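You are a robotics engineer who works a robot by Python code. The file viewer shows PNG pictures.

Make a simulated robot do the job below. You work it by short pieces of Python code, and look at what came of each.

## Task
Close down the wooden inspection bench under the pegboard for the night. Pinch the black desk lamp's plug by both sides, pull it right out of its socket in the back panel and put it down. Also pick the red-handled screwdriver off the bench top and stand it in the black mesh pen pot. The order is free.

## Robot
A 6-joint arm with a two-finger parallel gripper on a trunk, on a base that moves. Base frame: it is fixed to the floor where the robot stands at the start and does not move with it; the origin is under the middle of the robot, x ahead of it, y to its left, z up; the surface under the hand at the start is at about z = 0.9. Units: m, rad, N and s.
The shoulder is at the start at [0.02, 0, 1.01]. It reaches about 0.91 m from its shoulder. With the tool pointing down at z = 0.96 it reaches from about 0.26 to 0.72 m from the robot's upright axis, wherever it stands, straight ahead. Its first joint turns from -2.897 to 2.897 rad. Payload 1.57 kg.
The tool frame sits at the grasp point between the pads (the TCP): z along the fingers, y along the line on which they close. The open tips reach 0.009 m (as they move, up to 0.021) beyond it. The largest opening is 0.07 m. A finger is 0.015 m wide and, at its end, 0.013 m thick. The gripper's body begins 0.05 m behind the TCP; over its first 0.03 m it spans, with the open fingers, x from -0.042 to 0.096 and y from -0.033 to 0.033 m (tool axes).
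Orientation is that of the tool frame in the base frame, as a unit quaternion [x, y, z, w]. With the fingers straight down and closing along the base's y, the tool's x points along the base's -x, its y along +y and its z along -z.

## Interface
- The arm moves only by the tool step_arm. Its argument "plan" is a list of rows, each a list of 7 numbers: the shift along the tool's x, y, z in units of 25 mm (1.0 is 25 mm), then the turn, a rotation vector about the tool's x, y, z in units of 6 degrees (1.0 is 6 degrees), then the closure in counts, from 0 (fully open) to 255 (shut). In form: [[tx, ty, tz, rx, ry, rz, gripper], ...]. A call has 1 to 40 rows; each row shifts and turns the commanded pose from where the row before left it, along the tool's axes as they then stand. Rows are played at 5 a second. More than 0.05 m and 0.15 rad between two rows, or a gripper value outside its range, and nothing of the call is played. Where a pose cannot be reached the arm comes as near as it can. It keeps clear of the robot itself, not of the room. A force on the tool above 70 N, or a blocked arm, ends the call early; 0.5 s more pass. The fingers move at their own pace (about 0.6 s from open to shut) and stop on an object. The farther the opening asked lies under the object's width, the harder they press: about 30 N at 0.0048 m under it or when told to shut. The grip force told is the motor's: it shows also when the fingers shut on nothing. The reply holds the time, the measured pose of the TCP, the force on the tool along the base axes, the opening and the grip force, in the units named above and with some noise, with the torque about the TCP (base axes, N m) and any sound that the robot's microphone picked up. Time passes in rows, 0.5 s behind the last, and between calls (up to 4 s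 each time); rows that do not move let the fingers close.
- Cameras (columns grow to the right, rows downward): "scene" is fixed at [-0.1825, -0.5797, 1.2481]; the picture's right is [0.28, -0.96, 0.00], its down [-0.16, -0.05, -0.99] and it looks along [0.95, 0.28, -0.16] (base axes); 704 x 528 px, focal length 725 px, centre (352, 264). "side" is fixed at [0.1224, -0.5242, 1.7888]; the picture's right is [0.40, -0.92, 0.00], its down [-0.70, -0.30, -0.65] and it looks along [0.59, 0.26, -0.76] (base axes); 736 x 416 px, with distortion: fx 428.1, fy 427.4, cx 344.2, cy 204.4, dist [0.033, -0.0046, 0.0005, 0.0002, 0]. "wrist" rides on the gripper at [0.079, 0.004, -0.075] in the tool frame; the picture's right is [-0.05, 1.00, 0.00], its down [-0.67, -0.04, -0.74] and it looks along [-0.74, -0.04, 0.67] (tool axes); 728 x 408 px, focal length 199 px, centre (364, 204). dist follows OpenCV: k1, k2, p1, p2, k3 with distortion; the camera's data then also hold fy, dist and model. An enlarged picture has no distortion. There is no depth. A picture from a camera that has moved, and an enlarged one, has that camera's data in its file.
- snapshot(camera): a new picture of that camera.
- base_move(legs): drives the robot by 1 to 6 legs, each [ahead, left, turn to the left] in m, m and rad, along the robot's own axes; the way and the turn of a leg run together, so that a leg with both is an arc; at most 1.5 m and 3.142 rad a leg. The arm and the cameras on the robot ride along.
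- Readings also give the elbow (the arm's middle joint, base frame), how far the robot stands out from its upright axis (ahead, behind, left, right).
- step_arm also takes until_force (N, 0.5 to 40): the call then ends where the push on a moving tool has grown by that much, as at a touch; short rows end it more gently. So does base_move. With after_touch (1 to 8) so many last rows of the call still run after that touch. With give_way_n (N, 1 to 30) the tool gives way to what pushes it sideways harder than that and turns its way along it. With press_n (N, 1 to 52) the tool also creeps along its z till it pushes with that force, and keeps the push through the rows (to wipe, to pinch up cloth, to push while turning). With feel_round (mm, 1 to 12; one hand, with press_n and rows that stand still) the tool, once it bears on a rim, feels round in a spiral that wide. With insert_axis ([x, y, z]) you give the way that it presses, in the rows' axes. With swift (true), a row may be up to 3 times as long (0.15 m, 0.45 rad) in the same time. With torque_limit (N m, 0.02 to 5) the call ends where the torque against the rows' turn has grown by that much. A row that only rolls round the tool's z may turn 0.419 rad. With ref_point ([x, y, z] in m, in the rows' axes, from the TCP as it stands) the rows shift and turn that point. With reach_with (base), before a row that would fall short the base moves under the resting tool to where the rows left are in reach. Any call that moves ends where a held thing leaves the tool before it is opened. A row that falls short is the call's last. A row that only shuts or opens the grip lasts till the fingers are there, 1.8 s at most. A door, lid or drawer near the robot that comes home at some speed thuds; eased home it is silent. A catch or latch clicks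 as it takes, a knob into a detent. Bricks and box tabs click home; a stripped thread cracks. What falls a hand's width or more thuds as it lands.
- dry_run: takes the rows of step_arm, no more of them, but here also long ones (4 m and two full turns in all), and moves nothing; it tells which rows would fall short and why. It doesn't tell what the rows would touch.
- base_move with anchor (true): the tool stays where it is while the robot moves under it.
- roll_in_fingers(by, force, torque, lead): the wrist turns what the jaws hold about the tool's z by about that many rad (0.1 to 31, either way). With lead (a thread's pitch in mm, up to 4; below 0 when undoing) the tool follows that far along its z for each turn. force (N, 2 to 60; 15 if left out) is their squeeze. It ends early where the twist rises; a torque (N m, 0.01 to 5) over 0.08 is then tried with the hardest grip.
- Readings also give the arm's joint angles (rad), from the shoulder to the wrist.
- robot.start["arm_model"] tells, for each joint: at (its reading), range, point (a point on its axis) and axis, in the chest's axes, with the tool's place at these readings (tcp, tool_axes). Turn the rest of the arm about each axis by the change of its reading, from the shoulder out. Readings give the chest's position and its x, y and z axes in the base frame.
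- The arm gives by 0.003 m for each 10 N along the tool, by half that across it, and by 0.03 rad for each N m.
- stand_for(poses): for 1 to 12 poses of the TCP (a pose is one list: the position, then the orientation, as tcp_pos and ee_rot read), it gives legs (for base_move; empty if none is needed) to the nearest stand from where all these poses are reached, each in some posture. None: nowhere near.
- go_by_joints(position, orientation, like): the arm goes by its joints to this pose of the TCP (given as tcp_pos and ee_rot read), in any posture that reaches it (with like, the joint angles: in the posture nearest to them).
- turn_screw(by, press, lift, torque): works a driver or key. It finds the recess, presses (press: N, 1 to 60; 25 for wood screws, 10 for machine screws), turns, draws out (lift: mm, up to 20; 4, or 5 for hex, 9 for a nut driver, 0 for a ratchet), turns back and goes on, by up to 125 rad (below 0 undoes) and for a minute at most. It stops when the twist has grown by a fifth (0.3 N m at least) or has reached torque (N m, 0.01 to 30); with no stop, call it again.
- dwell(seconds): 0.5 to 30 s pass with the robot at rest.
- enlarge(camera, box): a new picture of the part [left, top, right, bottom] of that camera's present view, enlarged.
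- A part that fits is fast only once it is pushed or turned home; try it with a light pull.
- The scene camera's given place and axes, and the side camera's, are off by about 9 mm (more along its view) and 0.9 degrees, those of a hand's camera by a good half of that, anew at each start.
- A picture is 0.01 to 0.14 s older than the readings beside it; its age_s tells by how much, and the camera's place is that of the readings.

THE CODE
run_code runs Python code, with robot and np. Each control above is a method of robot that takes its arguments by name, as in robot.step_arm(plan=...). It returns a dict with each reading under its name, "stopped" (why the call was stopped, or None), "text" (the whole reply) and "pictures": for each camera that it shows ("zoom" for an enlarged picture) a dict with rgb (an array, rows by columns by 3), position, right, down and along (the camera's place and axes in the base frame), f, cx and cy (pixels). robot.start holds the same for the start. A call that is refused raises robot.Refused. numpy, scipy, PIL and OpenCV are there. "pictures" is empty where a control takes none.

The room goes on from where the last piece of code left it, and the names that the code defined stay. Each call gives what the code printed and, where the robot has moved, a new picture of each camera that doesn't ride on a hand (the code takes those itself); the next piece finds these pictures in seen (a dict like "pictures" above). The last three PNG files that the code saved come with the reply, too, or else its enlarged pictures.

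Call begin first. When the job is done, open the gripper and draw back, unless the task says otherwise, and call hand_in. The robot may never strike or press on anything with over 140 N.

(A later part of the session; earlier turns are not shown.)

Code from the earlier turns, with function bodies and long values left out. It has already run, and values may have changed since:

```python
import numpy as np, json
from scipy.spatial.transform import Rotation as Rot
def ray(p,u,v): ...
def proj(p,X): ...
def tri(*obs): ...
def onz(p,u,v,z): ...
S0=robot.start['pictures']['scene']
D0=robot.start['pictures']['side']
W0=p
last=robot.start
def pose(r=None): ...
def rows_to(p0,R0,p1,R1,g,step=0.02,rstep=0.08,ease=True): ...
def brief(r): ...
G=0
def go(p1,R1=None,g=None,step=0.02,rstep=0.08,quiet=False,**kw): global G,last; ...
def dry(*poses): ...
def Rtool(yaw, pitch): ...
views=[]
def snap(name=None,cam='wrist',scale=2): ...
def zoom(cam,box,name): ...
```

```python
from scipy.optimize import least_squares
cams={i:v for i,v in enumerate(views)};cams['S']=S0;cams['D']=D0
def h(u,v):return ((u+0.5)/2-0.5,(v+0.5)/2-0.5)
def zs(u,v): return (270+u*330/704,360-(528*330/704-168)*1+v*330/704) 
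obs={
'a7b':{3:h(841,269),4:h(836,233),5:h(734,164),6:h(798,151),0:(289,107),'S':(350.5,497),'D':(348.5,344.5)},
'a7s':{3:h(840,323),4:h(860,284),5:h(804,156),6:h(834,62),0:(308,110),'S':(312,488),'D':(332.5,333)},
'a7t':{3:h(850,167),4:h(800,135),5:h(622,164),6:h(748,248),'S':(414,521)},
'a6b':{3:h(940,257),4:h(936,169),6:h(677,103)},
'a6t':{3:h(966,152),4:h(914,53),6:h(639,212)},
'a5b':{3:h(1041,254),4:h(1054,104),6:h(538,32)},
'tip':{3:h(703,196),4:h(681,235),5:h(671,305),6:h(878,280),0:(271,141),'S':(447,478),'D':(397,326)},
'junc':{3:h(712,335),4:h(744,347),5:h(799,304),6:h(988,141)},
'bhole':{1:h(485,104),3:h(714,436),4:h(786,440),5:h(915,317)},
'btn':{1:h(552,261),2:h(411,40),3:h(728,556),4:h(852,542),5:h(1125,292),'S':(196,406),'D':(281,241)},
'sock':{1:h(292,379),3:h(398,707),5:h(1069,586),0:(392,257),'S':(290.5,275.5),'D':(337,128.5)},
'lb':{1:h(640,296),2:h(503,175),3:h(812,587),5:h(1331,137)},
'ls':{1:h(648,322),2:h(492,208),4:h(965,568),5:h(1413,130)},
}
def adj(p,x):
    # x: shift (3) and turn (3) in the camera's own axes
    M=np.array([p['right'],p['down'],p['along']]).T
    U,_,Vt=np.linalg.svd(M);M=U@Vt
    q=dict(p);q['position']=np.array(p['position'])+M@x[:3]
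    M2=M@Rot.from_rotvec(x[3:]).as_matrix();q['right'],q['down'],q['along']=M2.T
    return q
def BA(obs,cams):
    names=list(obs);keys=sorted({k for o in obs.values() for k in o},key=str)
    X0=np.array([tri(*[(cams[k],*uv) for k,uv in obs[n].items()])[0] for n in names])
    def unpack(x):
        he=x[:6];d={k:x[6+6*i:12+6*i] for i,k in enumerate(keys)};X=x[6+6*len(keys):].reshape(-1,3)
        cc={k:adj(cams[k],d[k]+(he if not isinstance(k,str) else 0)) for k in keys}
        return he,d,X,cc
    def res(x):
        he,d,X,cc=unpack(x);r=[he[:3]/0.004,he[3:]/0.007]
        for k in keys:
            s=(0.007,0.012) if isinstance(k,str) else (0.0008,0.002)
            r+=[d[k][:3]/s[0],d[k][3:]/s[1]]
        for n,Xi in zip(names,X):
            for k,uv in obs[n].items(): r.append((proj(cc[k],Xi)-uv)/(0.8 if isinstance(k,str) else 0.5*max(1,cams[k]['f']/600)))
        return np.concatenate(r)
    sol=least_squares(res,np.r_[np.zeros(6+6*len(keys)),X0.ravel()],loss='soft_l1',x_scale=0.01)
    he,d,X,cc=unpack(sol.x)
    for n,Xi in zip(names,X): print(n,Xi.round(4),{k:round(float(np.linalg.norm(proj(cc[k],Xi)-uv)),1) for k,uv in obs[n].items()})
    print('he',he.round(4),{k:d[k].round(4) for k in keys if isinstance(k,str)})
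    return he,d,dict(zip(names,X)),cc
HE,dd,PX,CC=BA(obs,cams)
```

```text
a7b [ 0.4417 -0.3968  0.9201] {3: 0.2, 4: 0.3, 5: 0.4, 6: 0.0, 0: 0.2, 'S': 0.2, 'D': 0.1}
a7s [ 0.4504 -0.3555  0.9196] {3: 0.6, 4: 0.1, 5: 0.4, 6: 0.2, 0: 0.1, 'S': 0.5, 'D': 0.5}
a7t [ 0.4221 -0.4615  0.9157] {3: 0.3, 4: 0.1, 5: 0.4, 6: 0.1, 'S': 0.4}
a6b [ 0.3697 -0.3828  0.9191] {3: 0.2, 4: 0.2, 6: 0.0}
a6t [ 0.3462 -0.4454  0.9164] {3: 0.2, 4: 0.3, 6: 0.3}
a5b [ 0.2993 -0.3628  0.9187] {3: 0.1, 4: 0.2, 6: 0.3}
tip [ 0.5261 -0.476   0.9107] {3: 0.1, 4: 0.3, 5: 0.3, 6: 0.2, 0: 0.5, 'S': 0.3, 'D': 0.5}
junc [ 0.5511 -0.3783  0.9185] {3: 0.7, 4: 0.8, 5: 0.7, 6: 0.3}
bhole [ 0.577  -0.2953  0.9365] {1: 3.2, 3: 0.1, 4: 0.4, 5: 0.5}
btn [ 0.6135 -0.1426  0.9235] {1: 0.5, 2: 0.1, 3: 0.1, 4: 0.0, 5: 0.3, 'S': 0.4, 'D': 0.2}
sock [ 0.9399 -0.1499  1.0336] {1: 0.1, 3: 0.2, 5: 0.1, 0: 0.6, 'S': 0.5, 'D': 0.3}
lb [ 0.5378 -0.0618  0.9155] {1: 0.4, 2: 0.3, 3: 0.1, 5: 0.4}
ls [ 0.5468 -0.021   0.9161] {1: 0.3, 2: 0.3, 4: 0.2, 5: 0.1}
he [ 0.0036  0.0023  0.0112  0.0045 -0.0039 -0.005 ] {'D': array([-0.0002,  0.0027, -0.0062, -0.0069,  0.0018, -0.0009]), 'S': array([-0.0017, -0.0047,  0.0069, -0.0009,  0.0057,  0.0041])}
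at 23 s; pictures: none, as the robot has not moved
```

```python
rim={4:[(467,40),(490,112),(540,162),(580,166),(618,130),(629,80),(618,30)],5:[(463,372),(500,343),(540,347),(472,395)],6:[(786,440),(830,403),(830,465),(860,459)],3:[(591,10),(622,50),(670,70),(718,47),(743,10)]}
def fitc(pts,x0):
    def res(x):
        r=[]
        for k,l in pts.items():
            for u,v in l:
                uv=h(u,v) if not isinstance(k,str) else (u,v)
                o,d=ray(CC[k],*uv);P=o+d*(x[2]-o[2])/d[2];r.append(np.hypot(P[0]-x[0],P[1]-x[1])-x[3])
        return r
    s=least_squares(res,x0);return s.x.round(4),np.round(s.fun,4)
rim['S']=[(496,410),(579,415),(538,398),(538,428)]
print(fitc(rim,[0.5,-0.56,1.0,0.04]))
base={4:[(666,110),(640,168),(615,178),(650,62)],5:[(560,265),(613,310),(512,295),(595,280)],3:[(695,114),(750,50),(645,88)],6:[(776,365),(820,325)]}
print(fitc(base,[0.5,-0.56,0.91,0.04]))
print('butt end',tri((CC[1],*h(492,120)),(CC[3],*h(718,443)),(CC[4],*h(792,445)),(CC[5],*h(933,301))))
print('black front',tri((CC[3],*h(713,366)),(CC[4],*h(757,376)),(CC[5],*h(832,303)),(CC[6],*h(1027,92))))
def cal(p):
    q=adj(p,HE);return q
def tcam(p):
    P,R=p['tcp'];q=cal(p)
    return q,P,R
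q,P,R=tcam(views[5])
for pt in [(0,0,0),(0,0.035,0),(0,-0.035,0),(0.0075,0.035,0.009),(0.0075,-0.035,0.009),(-0.0075,0.035,0.009),(-0.0075,-0.035,0.009)]:
    print(pt,(proj(q,P+R.apply(pt))*2).round(),(proj(views[5],P+R.apply(pt))*2).round())
a=PX['tip']-PX['junc'];print(a/np.linalg.norm(a),np.degrees(np.arctan2(-a[1],-a[0])))
go([0.56,-0.31,1.06],Rtool(75,-20))
snap('w1.png')
```

```text
(array([ 0.5045, -0.5637,  0.9989,  0.0392]), array([-0.0005, -0.0024, -0.0004,  0.0003, -0.0007, -0.0003, -0.0005,
        0.0001, -0.0011,  0.0017,  0.0028, -0.002 ,  0.001 , -0.0001,
        0.0014,  0.0002,  0.0001,  0.0006, -0.0001,  0.0001, -0.0007,
       -0.0011,  0.0004,  0.0012]))
(array([ 0.5052, -0.5648,  0.9055,  0.0403]), array([ 0.    , -0.0011,  0.0004,  0.    ,  0.    , -0.    ,  0.0008,
        0.0015,  0.0004,  0.0002, -0.0002, -0.0012, -0.0009]))
butt end (array([ 0.5802, -0.2798,  0.9227]), [0.0019, 0.001, 0.0017, 0.0024])
black front (array([ 0.559 , -0.3528,  0.9191]), [0.0014, 0.0008, 0.0008, 0.002])
(0, 0, 0) [705. 384.] [719. 393.]
(0, 0.035, 0) [845. 379.] [845. 388.]
(0, -0.035, 0) [569. 389.] [595. 398.]
(0.0075, 0.035, 0.009) [843. 332.] [843. 346.]
(0.0075, -0.035, 0.009) [568. 343.] [595. 357.]
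(-0.0075, 0.035, 0.009) [835. 376.] [835. 385.]
(-0.0075, -0.035, 0.009) [587. 385.] [609. 393.]
[-0.24746889 -0.96583185 -0.07699337] 75.62864193296451
{'stopped': None, 'time_s': 30.6, 'tcp_pos': [0.5605, -0.3103, 1.0631], 'ee_rot': [-0.599, 0.782, -0.108, -0.135], 'force': [0.3, 0.2, -1.0], 'torque': [-0.03, -0.05, 0.01], 'width': 0.0695, 'gripper_force': 0.1, 'joint angles': [0.419, 0.646, 0.0, 1.119, -0.353, 1.33, -1.648]}
  > joints allow a turn about the tool's z of: [4.538, -1.222]
view 7
at 31 s; pictures: scene, side, w1.png
```

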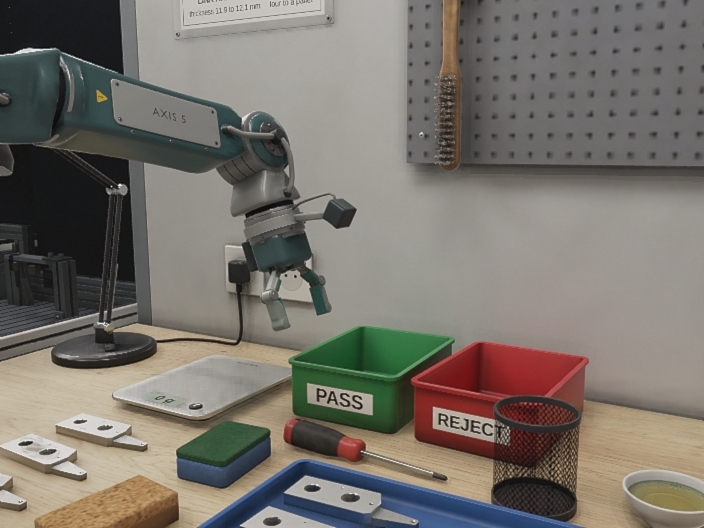

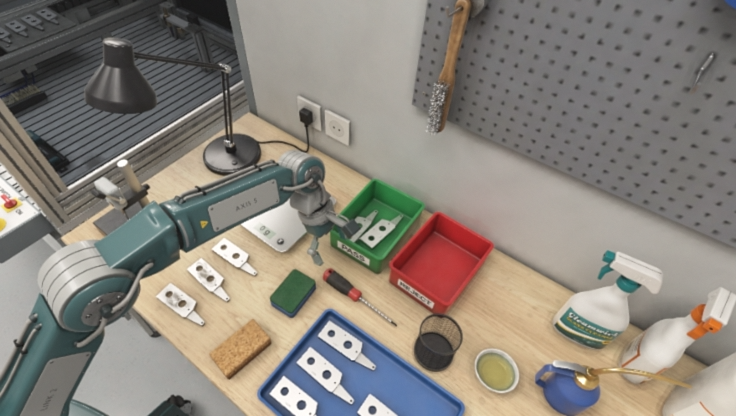

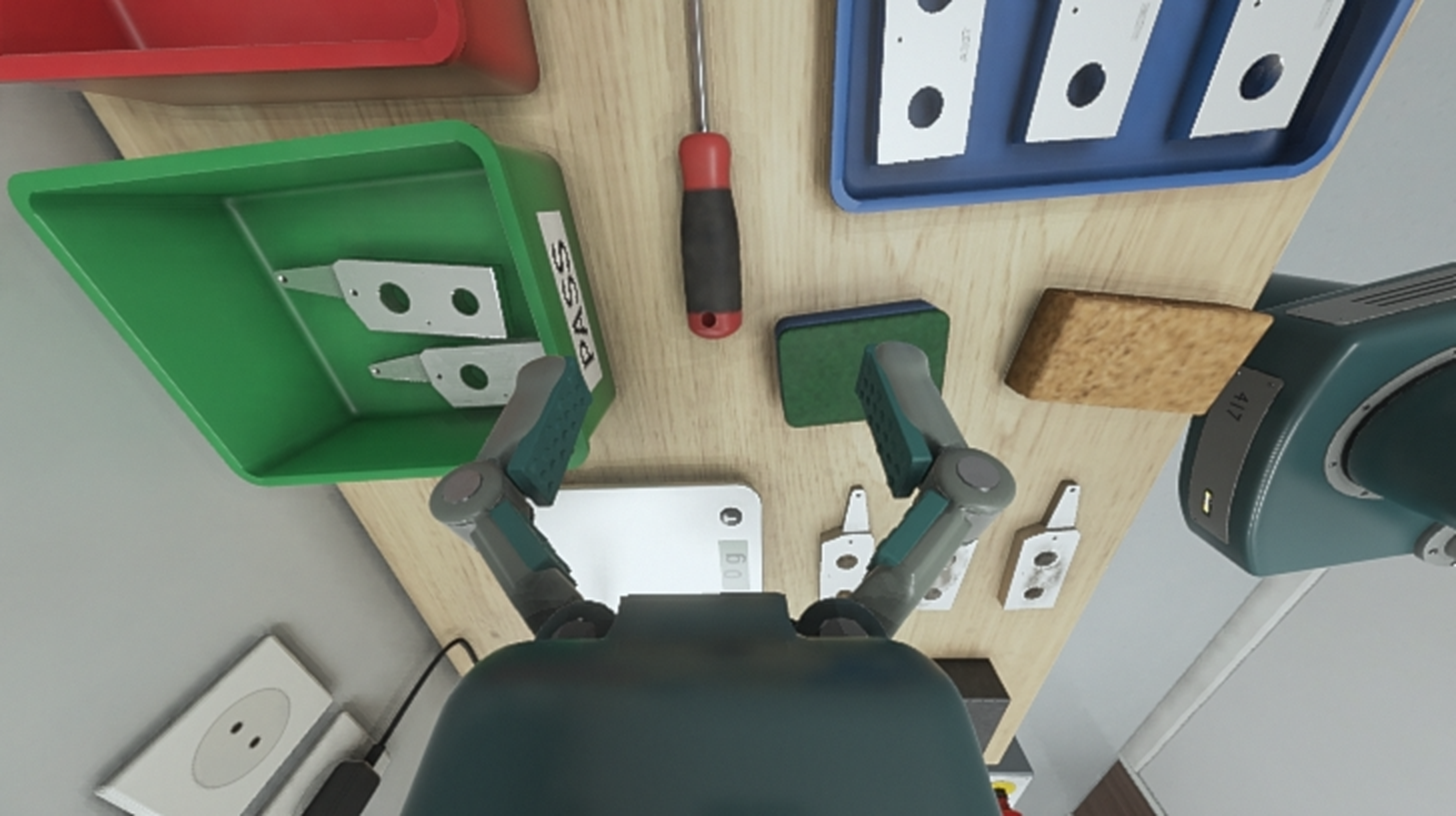

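```python
for q in (views[7],cal(views[7])):
    print(onz(q,*h(711,250),0.921),onz(q,*h(704,135),0.9185),onz(q,*h(715,335),0.922),'bin',onz(q,*h(555,160),0.906),onz(q,*h(615,395),0.906),'w',np.linalg.norm(onz(q,*h(681,250),0.921)-onz(q,*h(741,250),0.921)))
Rg=Rtool(75.5,-20)
Hc=np.array([0.5660,-0.3270,0.9205])
zt=Rg.apply([0,0,1])
go(Hc-zt*0.06,Rg,g=85)
snap('w1.png')
zoom('scene',[230,330,430,480],'z0.png');
```

```text
[ 0.567  -0.3328  0.921 ] [ 0.5528 -0.385   0.9185] [ 0.5807 -0.2855  0.922 ] bin [ 0.635  -0.4012  0.906 ] [ 0.6663 -0.2602  0.906 ] w 0.03380724774364219
[ 0.5661 -0.3269  0.921 ] [ 0.5526 -0.3773  0.9185] [ 0.5791 -0.2814  0.922 ] bin [ 0.6323 -0.393   0.906 ] [ 0.6619 -0.2567  0.906 ] w 0.032607514471360746
{'stopped': None, 'time_s': 33.4, 'tcp_pos': [0.5722, -0.3088, 0.9752], 'ee_rot': [-0.603, 0.779, -0.105, -0.139], 'force': [0.2, -0.7, 0.1], 'torque': [0.02, 0.0, -0.01], 'width': 0.0468, 'gripper_force': 0.0, 'joint angles': [0.407, 0.735, 0.0, 1.211, -0.379, 1.169, -1.578]}
  > joints allow a turn about the tool's z of: [4.538, -1.396]
view 8
at 33 s; pictures: scene, side, w1.png, z0.png
```

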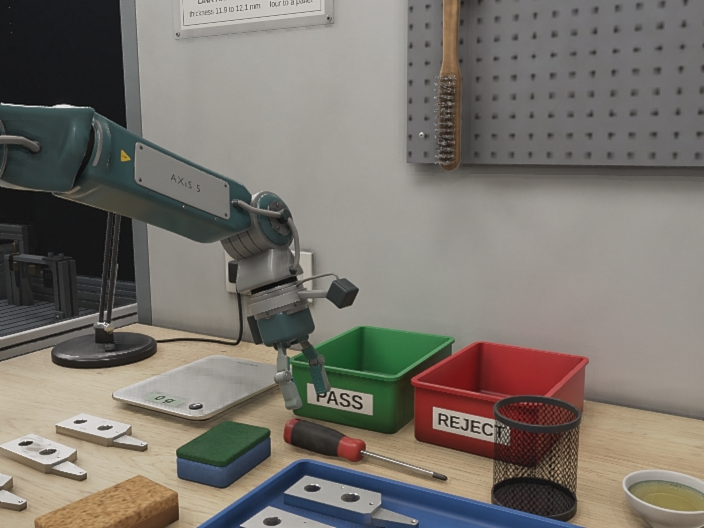

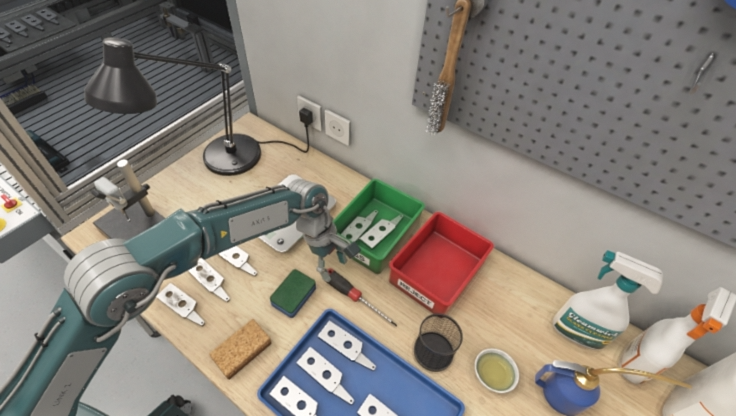

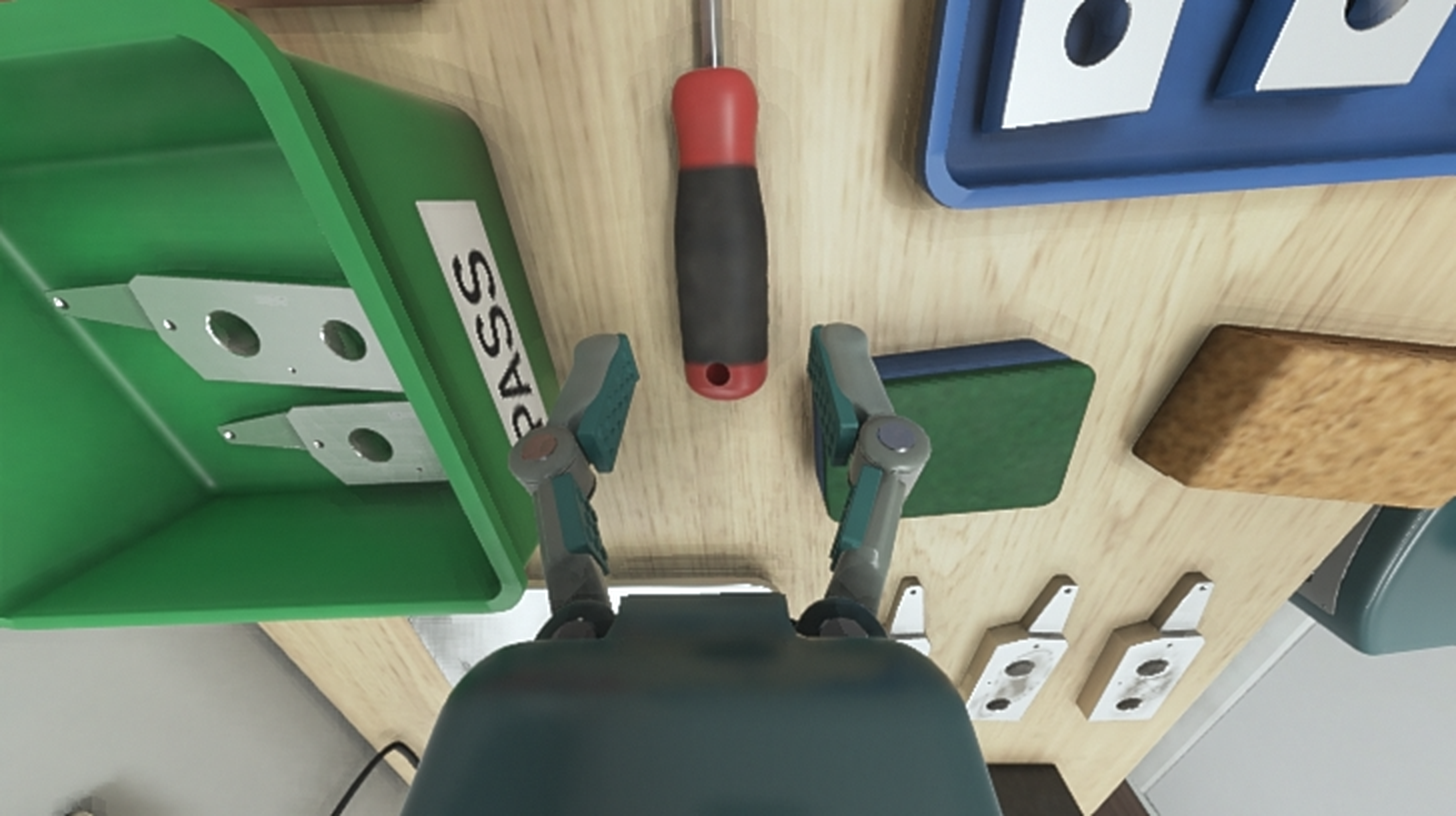

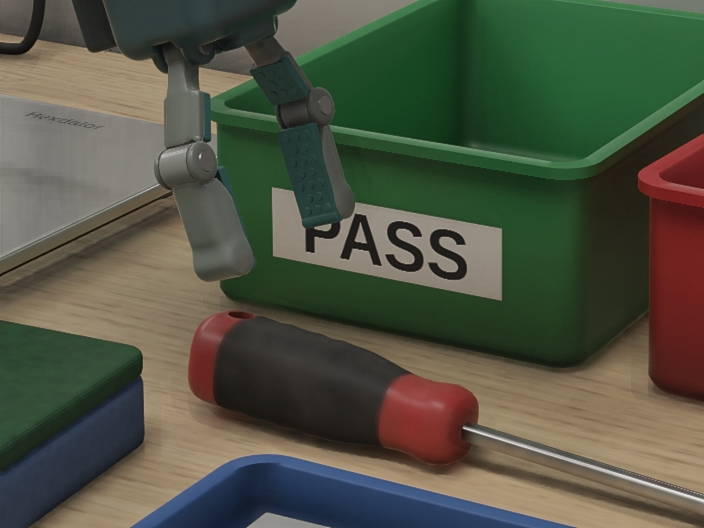

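```python
go([0.5680,-0.3200,0.940],Rg,step=0.008)
go([0.5672,-0.3225,0.918],Rg,step=0.002,until_force=4)
snap('w1.png')
zoom('scene',[230,350,430,500],'z0.png');
```

```text
{'stopped': None, 'time_s': 35.3, 'tcp_pos': [0.5679, -0.3188, 0.9409], 'ee_rot': [-0.602, 0.779, -0.106, -0.136], 'force': [0.9, -0.7, 0.1], 'torque': [-0.02, 0.0, -0.03], 'width': 0.0468, 'gripper_force': 0.1, 'joint angles': [0.428, 0.768, 0.0, 1.251, -0.386, 1.091, -1.567]}
  > joints allow a turn about the tool's z of: [4.538, -1.396]
{'stopped': None, 'time_s': 38.7, 'tcp_pos': [0.5652, -0.3239, 0.9198], 'ee_rot': [-0.602, 0.779, -0.105, -0.136], 'force': [0.3, 0.4, 0.1], 'torque': [0.0, -0.02, 0.0], 'width': 0.0468, 'gripper_force': 0.0, 'joint angles': [0.435, 0.794, 0.0, 1.269, -0.396, 1.047, -1.555]}
  > joints allow a turn about the tool's z of: [4.538, -1.396]
view 9
at 39 s; pictures: scene, side, w1.png, z0.png
```

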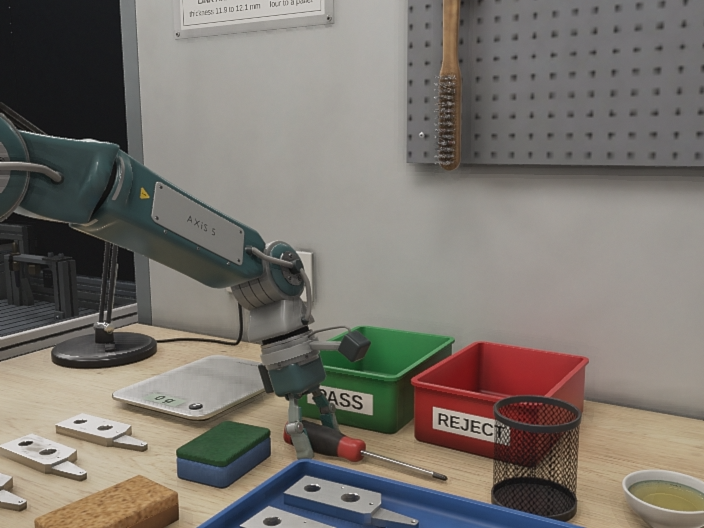

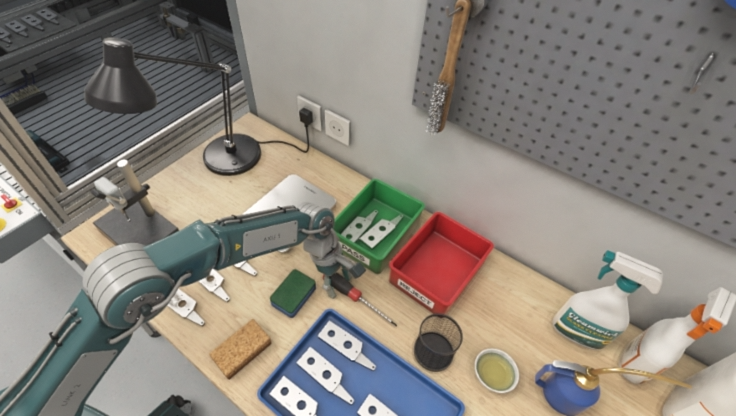

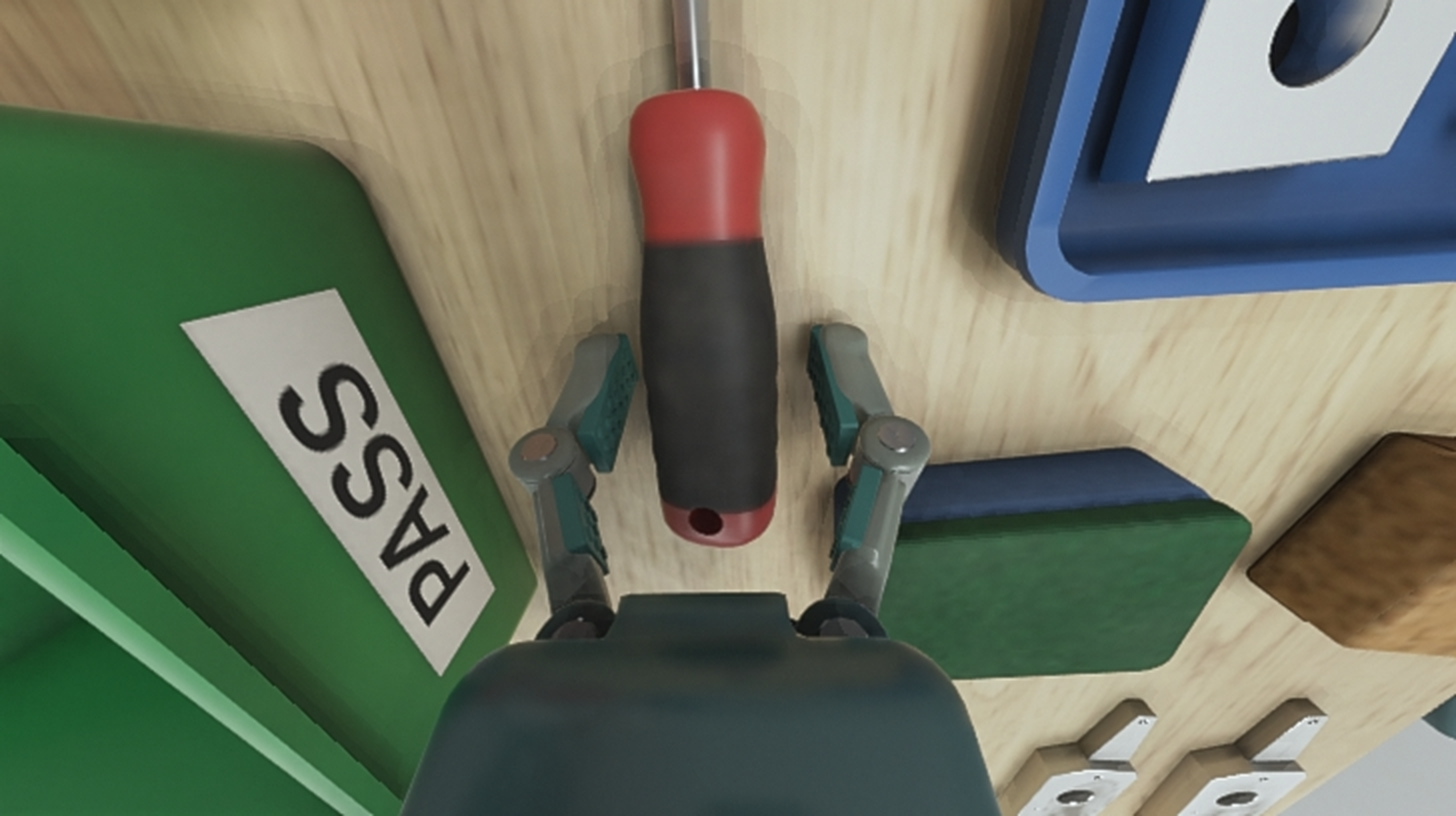

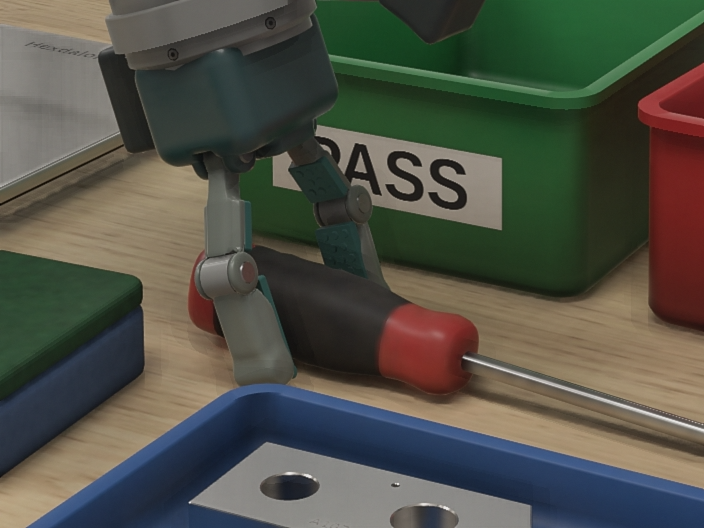

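```python
def meas(n=6):
    global last
    P=[];Q=[];F=[];T=[]
    for i in range(n):
        r=robot.dwell(seconds=0.5);P.append(r['tcp_pos']);Q.append(r['ee_rot']);F.append(r['force']);T.append(r['torque'])
    last=dict(r);last['tcp_pos']=list(np.mean(P,0));last['ee_rot']=list(Rot.from_quat(Q).mean().as_quat())
    print('meas',np.mean(P,0).round(4),'sd',np.std(P,0).round(4),'F',np.mean(F,0).round(2),'T',np.mean(T,0).round(3),'w',r['width'],r['gripper_force'])
    return last
def rel(d,**kw):
    p0,R0=pose();return go(p0+np.array(d),R0,**kw)
def grip(g,n=4):
    global last,G
    G=g;last=robot.step_arm(plan=[[0,0,0,0,0,0,g]]*n);brief(last);return last
meas()
rel(Rg.apply([0,-0.003,0])+[0,0,0.0025],step=0.002)
last=robot.step_arm(plan=[[0,0,0,0,0,0,g] for g in (100,115,130,145,160)]);brief(last)
grip(255,3)
meas(4)
snap('w1.png')
zoom('scene',[230,350,430,500],'z0.png');
```

```text
meas [ 0.5653 -0.3239  0.9199] sd [0. 0. 0.] F [-0.33 -0.1   0.2 ] T [ 0.003 -0.01  -0.005] w 0.0468 0.1
{'stopped': None, 'time_s': 42.5, 'tcp_pos': [0.5684, -0.3233, 0.9216], 'ee_rot': [-0.602, 0.779, -0.106, -0.136], 'force': [0.1, -0.4, 0.0], 'torque': [0.04, 0.0, 0.0], 'width': 0.0468, 'gripper_force': 0.1, 'joint angles': [0.433, 0.801, 0.0, 1.25, -0.393, 1.059, -1.56]}
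  > joints allow a turn about the tool's z of: [4.538, -1.396]
{'stopped': None, 'time_s': 44.5, 'tcp_pos': [0.5706, -0.324, 0.9198], 'ee_rot': [-0.602, 0.779, -0.108, -0.138], 'force': [0.7, -1.6, 2.5], 'torque': [-0.01, -0.02, 0.03], 'width': 0.0336, 'gripper_force': 28.6, 'joint angles': [0.429, 0.801, 0.0, 1.253, -0.401, 1.056, -1.553]}
  > mean force: [-0.03, -0.11, 0.12]
  > joints allow a turn about the tool's z of: [4.538, -1.396]
{'stopped': None, 'time_s': 45.3, 'tcp_pos': [0.5706, -0.324, 0.9198], 'ee_rot': [-0.602, 0.779, -0.108, -0.138], 'force': [0.7, -0.9, 2.1], 'torque': [-0.05, -0.02, -0.02], 'width': 0.0336, 'gripper_force': 29.1, 'joint angles': [0.429, 0.801, 0.0, 1.253, -0.401, 1.058, -1.553]}
  > mean force: [0.78, -1.07, 2.4]
  > joints allow a turn about the tool's z of: [4.538, -1.396]
meas [ 0.5706 -0.3239  0.9198] sd [0. 0. 0.] F [ 0.72 -1.2   2.2 ] T [-0.015 -0.     0.015] w 0.0336 28.9
view 10
at 47 s; pictures: scene, side, w1.png, z0.png
```

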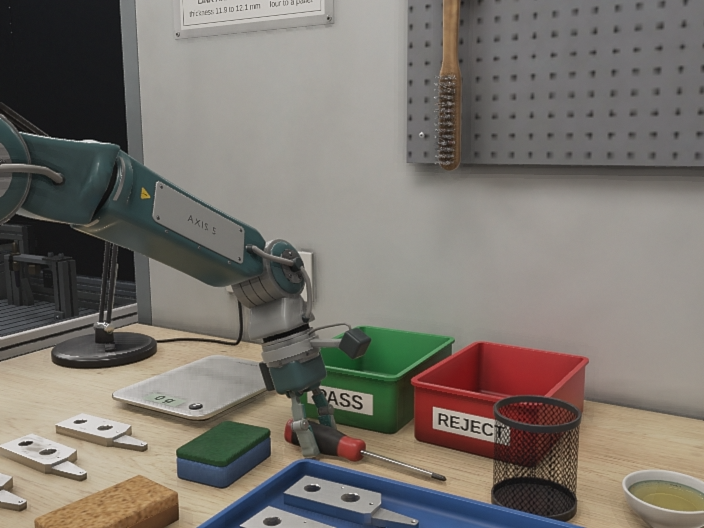

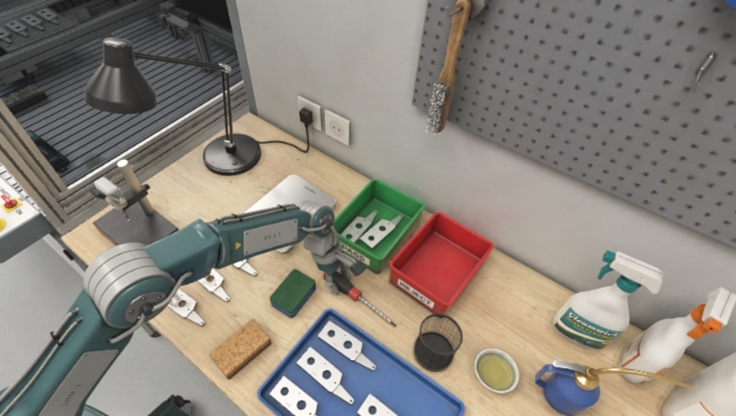

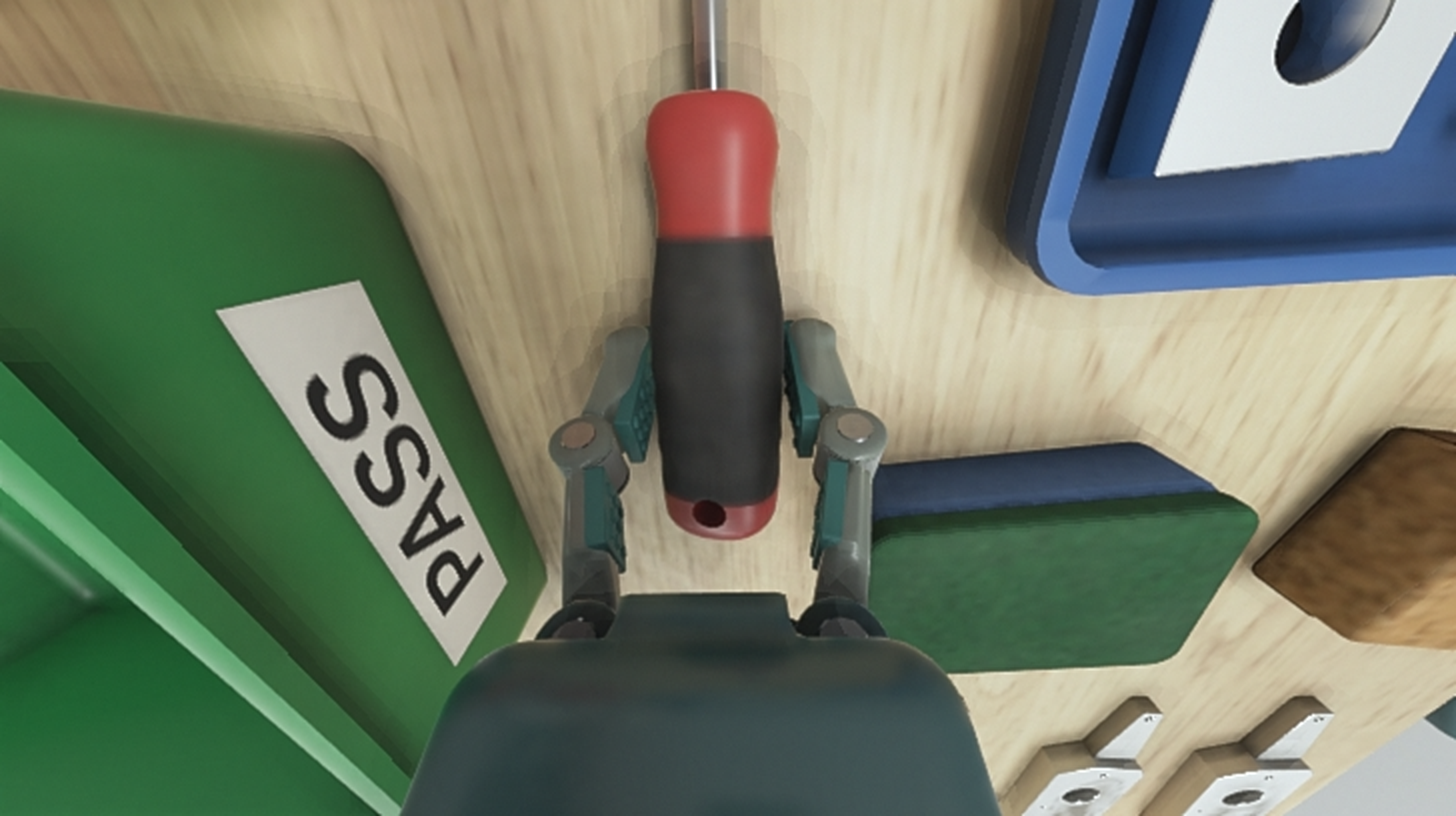

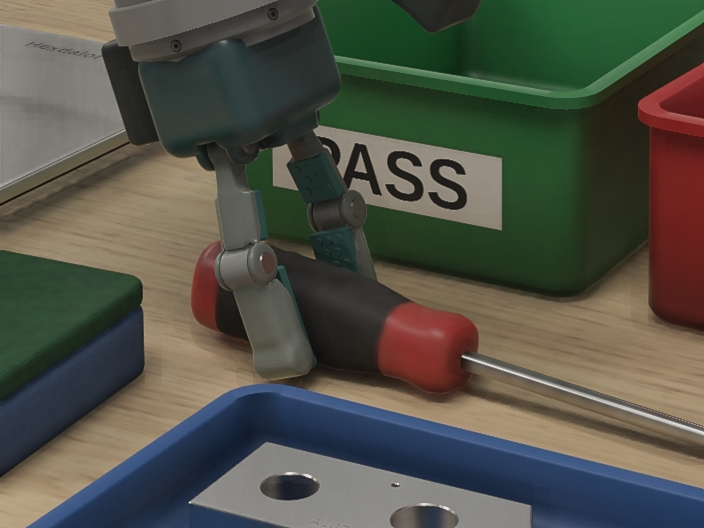

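```python
Pg,Rgm=np.array([0.5692,-0.3236,0.921]),pose()[1]
tip_t=Rgm.inv().apply(np.array([0.5265,-0.476,0.9075])-Pg);print(tip_t)
rel([0,0,0.03],step=0.006,quiet=True)
go([0.545,-0.33,1.15],Rg,step=0.015)
meas(4)
snap('w1.png')
dry(([0.48,-0.42,1.22],Rtool(15,0)),([0.47,-0.50,1.22],Rtool(-48,30)),([0.504,-0.564,1.20],Rtool(-48,62)),([0.504,-0.564,1.07],Rtool(-48,62)),([0.535,-0.598,1.045],Rtool(-48,36)));
```

```text
[0.14386677 0.00297356 0.06726671]
{'stopped': None, 'time_s': 53.2, 'tcp_pos': [0.5447, -0.3311, 1.1492], 'ee_rot': [-0.602, 0.779, -0.108, -0.138], 'force': [0.0, -0.6, -1.1], 'torque': [0.02, -0.02, 0.04], 'width': 0.0336, 'gripper_force': 29.3, 'joint angles': [0.461, 0.635, 0.0, 0.895, -0.344, 1.536, -1.777]}
  > joints allow a turn about the tool's z of: [4.712, -1.222]
meas [ 0.5448 -0.3311  1.1487] sd [0. 0. 0.] F [-0.45 -0.32 -0.5 ] T [ 0.03  -0.008  0.025] w 0.0336 29.1
view 11
15 would fall short: row 3, 4, 5, 6 (row 3: joint 5 at its end (1 is at the shoulder); short by 0.008 m and 0.052 rad; another posture of the arm reaches the last pose; with reach_with the robot looks for a place from which the rows are in reach)
at 55 s; pictures: scene, side, w1.png
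```

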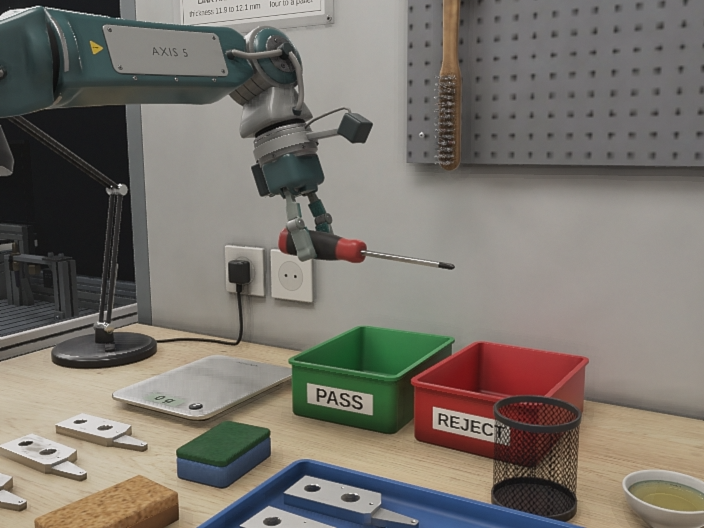

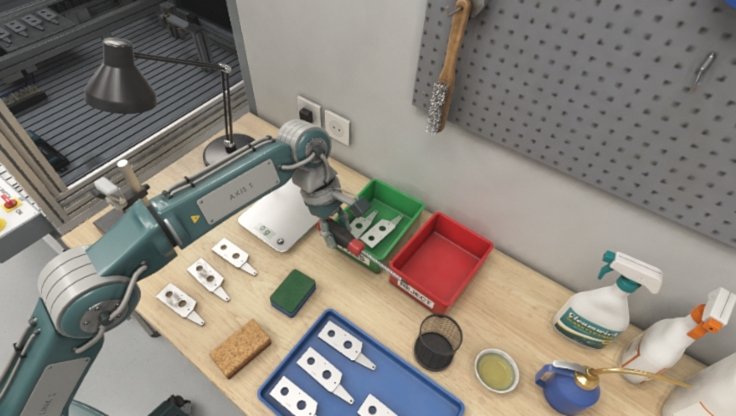

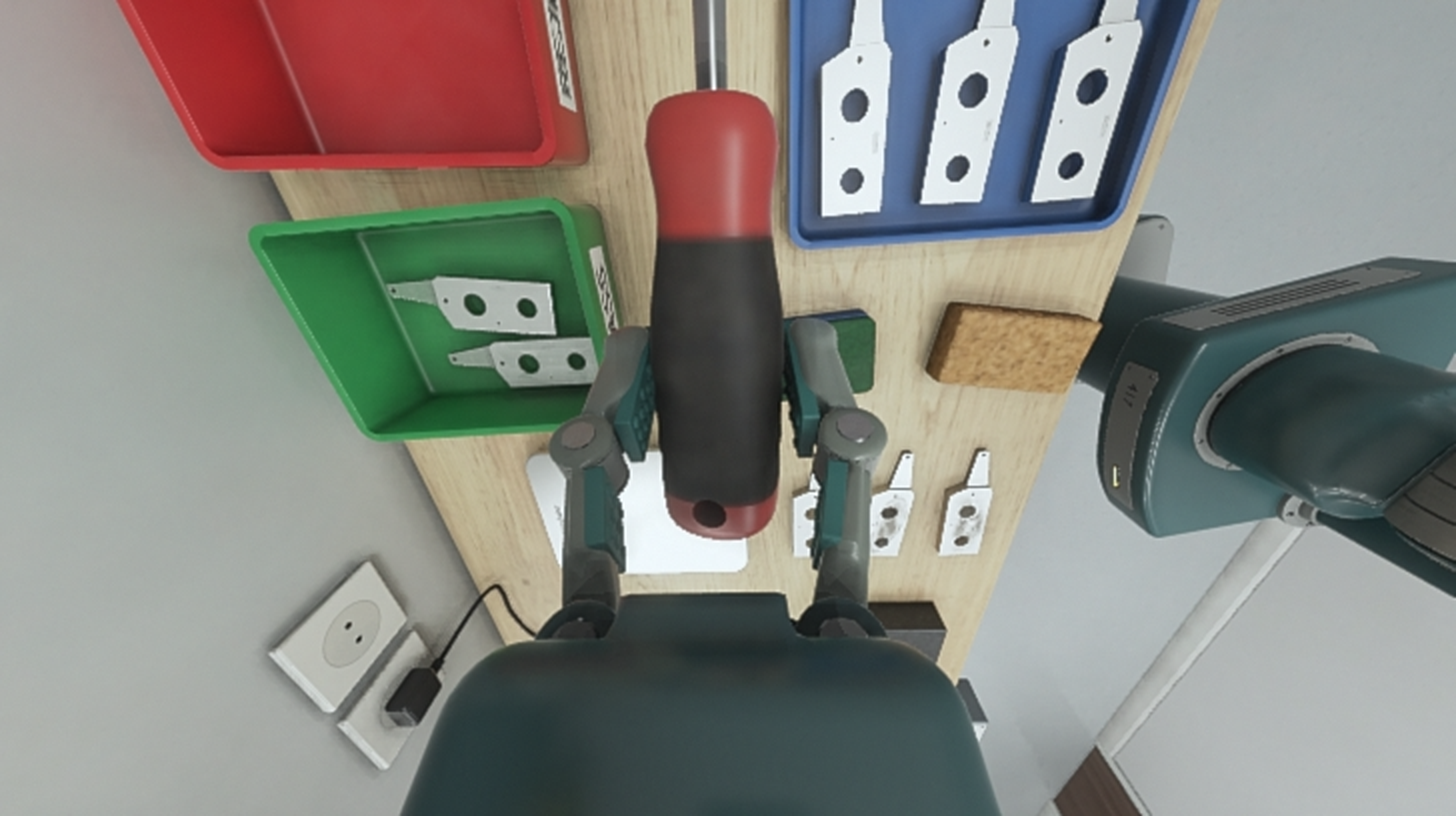

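```python
path=[([0.48,-0.37,1.15],Rtool(30,0)),([0.46,-0.44,1.18],Rtool(-30,22)),([0.48,-0.52,1.21],Rtool(-48,45)),([0.512,-0.573,1.19],Rtool(-48,56))]
r=dry(*path,([0.512,-0.573,1.07],Rtool(-48,56)),([0.535,-0.598,1.045],Rtool(-48,36)))
for P,R in path: print((np.array(P)+R.apply(tip_t)).round(3))
if 'every row' in r['text']:
    for P,R in path:
        go(P,R,quiet=True)
    brief(last)
    snap('w1.png')
    Z1=zoom('scene',[440,300,640,450],'z0.png');Z2=zoom('side',[370,270,510,380],'z1.png')
```

```text
14 every row is in reach
[ 0.354 -0.439  1.083]
[ 0.368 -0.383  1.064]
[ 0.446 -0.478  1.061]
[ 0.498 -0.553  1.033]
{'stopped': None, 'time_s': 67.0, 'tcp_pos': [0.5124, -0.5737, 1.192], 'ee_rot': [0.361, 0.807, -0.189, 0.429], 'force': [0.3, 0.3, -0.9], 'torque': [-0.03, -0.01, 0.01], 'width': 0.0336, 'gripper_force': 28.7, 'joint angles': [0.871, 0.6, 0.0, 1.038, 0.058, 0.527, -0.065]}
  > joints allow a turn about the tool's z of: [2.967, -2.967]
view 12
at 67 s; pictures: scene, side, w1.png, z0.png, z1.png
```

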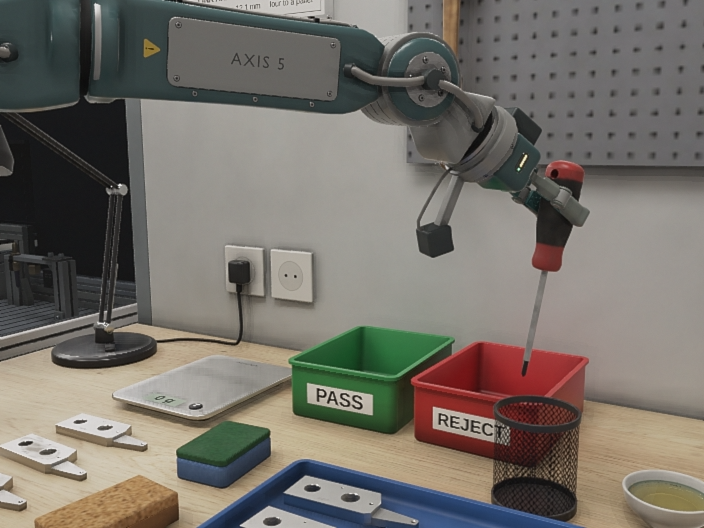

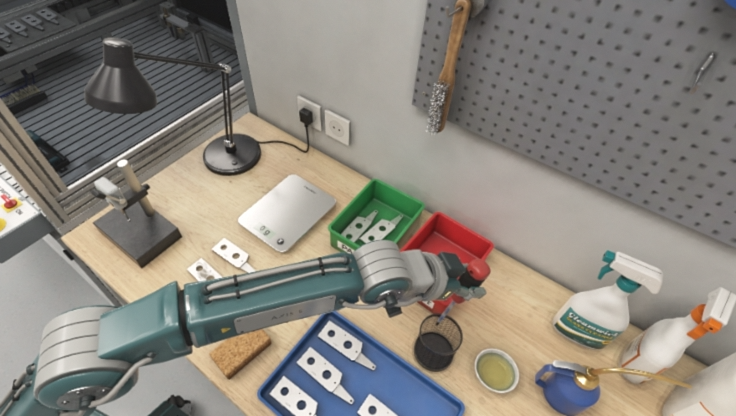

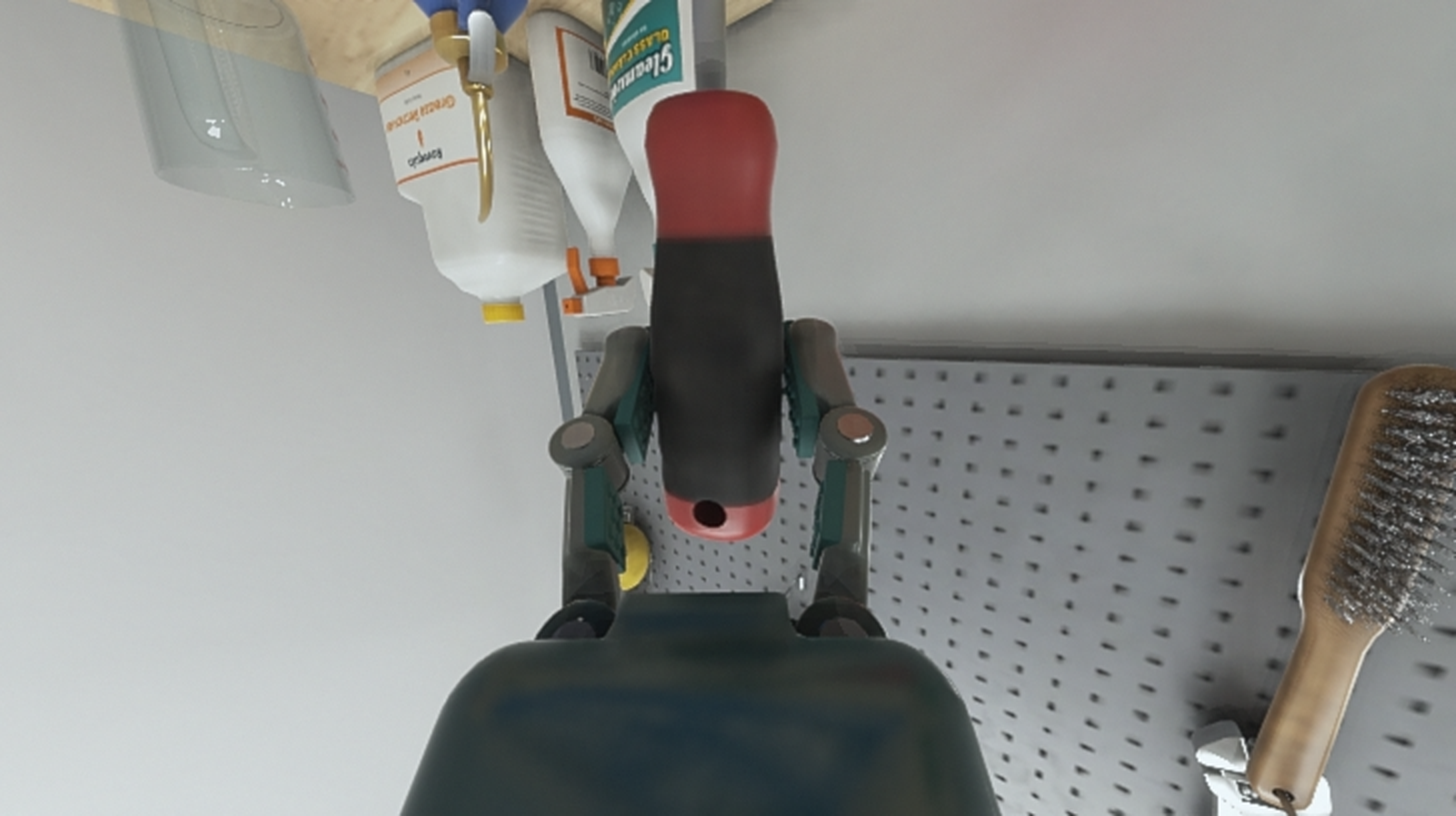

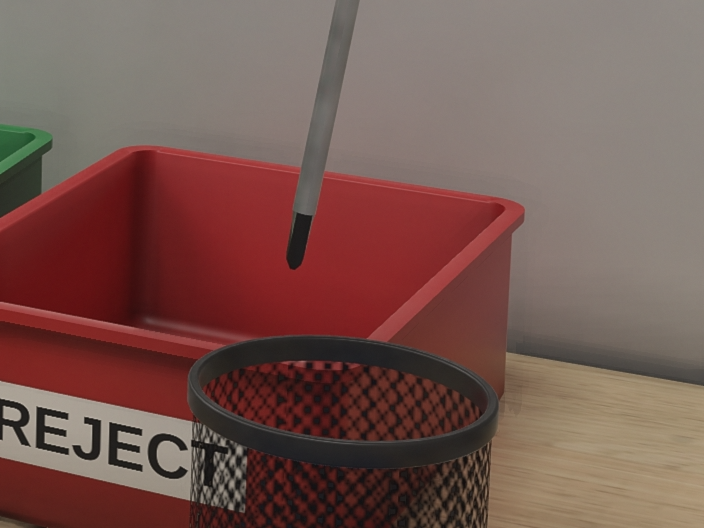

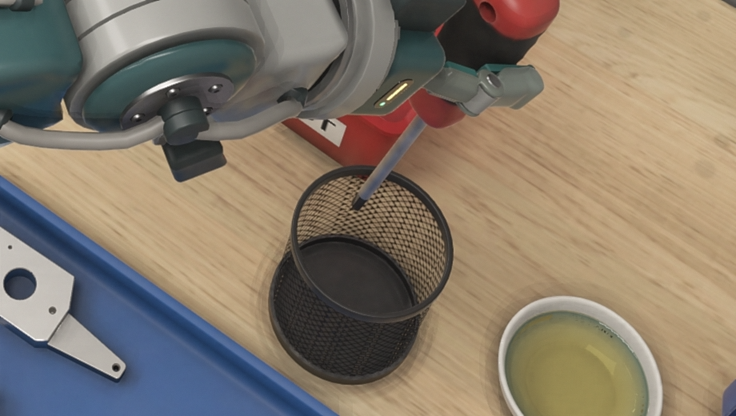

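```python
def cS(p):return adj(p,dd['S'])
def cD(p):return adj(p,dd['D'])
a,b=cS(Z1),cD(Z2)
T,e=tri((a,294,268),(b,354,209));print('tip',T,e)
P,R=pose();print('pred',P+R.apply(tip_t), 'tool',R.inv().apply(T-P))
def fitc2(l,x0):
    def res(x):
        r=[]
        for c,u,v in l:
            o,d=ray(c,u,v);P=o+d*(x[2]-o[2])/d[2];r.append(np.hypot(P[0]-x[0],P[1]-x[1])-x[3])
        return r
    s=least_squares(res,x0);return s.x.round(4),np.round(s.fun,4)
print(fitc2([(a,193,380),(a,494,400),(a,320,338),(a,370,443),(b,294,232),(b,450,255),(b,360,169),(b,385,319),(b,322,292),(b,420,193)],[0.5,-0.56,1.0,0.04]))
```

```text
tip [ 0.4983 -0.5494  1.035 ] [0.0007, 0.0007]
pred [ 0.49842425 -0.55259774  1.03518586] tool [0.14540969 0.00501749 0.06533871]
(array([ 0.5017, -0.5631,  1.0017,  0.0391]), array([-0.0003,  0.0006, -0.0002, -0.0002,  0.0004, -0.0004,  0.0005,
        0.0003, -0.0004, -0.0004]))
at 67 s; pictures: none, as the robot has not moved
```

```python
tip_t=np.array([0.1448,0.0042,0.066])
C=np.array([0.5028,-0.5634,0]);hh=np.array([np.cos(np.radians(-48)),np.sin(np.radians(-48)),0])
def tipgo(s,z,pitch,**kw):
    R=Rtool(-48,pitch);return go(C+s*hh+[0,0,z]-R.apply(tip_t),R,**kw)
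tipgo(-0.012,0.975,55,step=0.008,until_force=4)
if not last['stopped']: tipgo(-0.026,0.925,47,step=0.006,rstep=0.02,until_force=4)
Z1=zoom('scene',[460,330,640,528],'z0.png');Z2=zoom('side',[370,270,510,380],'z1.png')
```

```text
{'stopped': None, 'time_s': 70.0, 'tcp_pos': [0.5089, -0.579, 1.1307], 'ee_rot': [0.358, 0.811, -0.188, 0.423], 'force': [0.1, 0.0, -1.2], 'torque': [-0.01, 0.01, -0.03], 'width': 0.0336, 'gripper_force': 28.8, 'joint angles': [0.88, 0.621, 0.0, 1.168, 0.098, 0.391, -0.119]}
  > joints allow a turn about the tool's z of: [3.142, -2.793]
{'stopped': None, 'time_s': 73.0, 'tcp_pos': [0.5166, -0.5847, 1.0761], 'ee_rot': [0.374, 0.837, -0.164, 0.365], 'force': [0.2, 0.2, -0.4], 'torque': [-0.03, -0.02, -0.01], 'width': 0.0336, 'gripper_force': 29.1, 'joint angles': [0.873, 0.724, 0.0, 1.084, 0.045, 0.51, -0.063]}
  > joints allow a turn about the tool's z of: [2.967, -2.967]
at 73 s; pictures: scene, side, z0.png, z1.png
```

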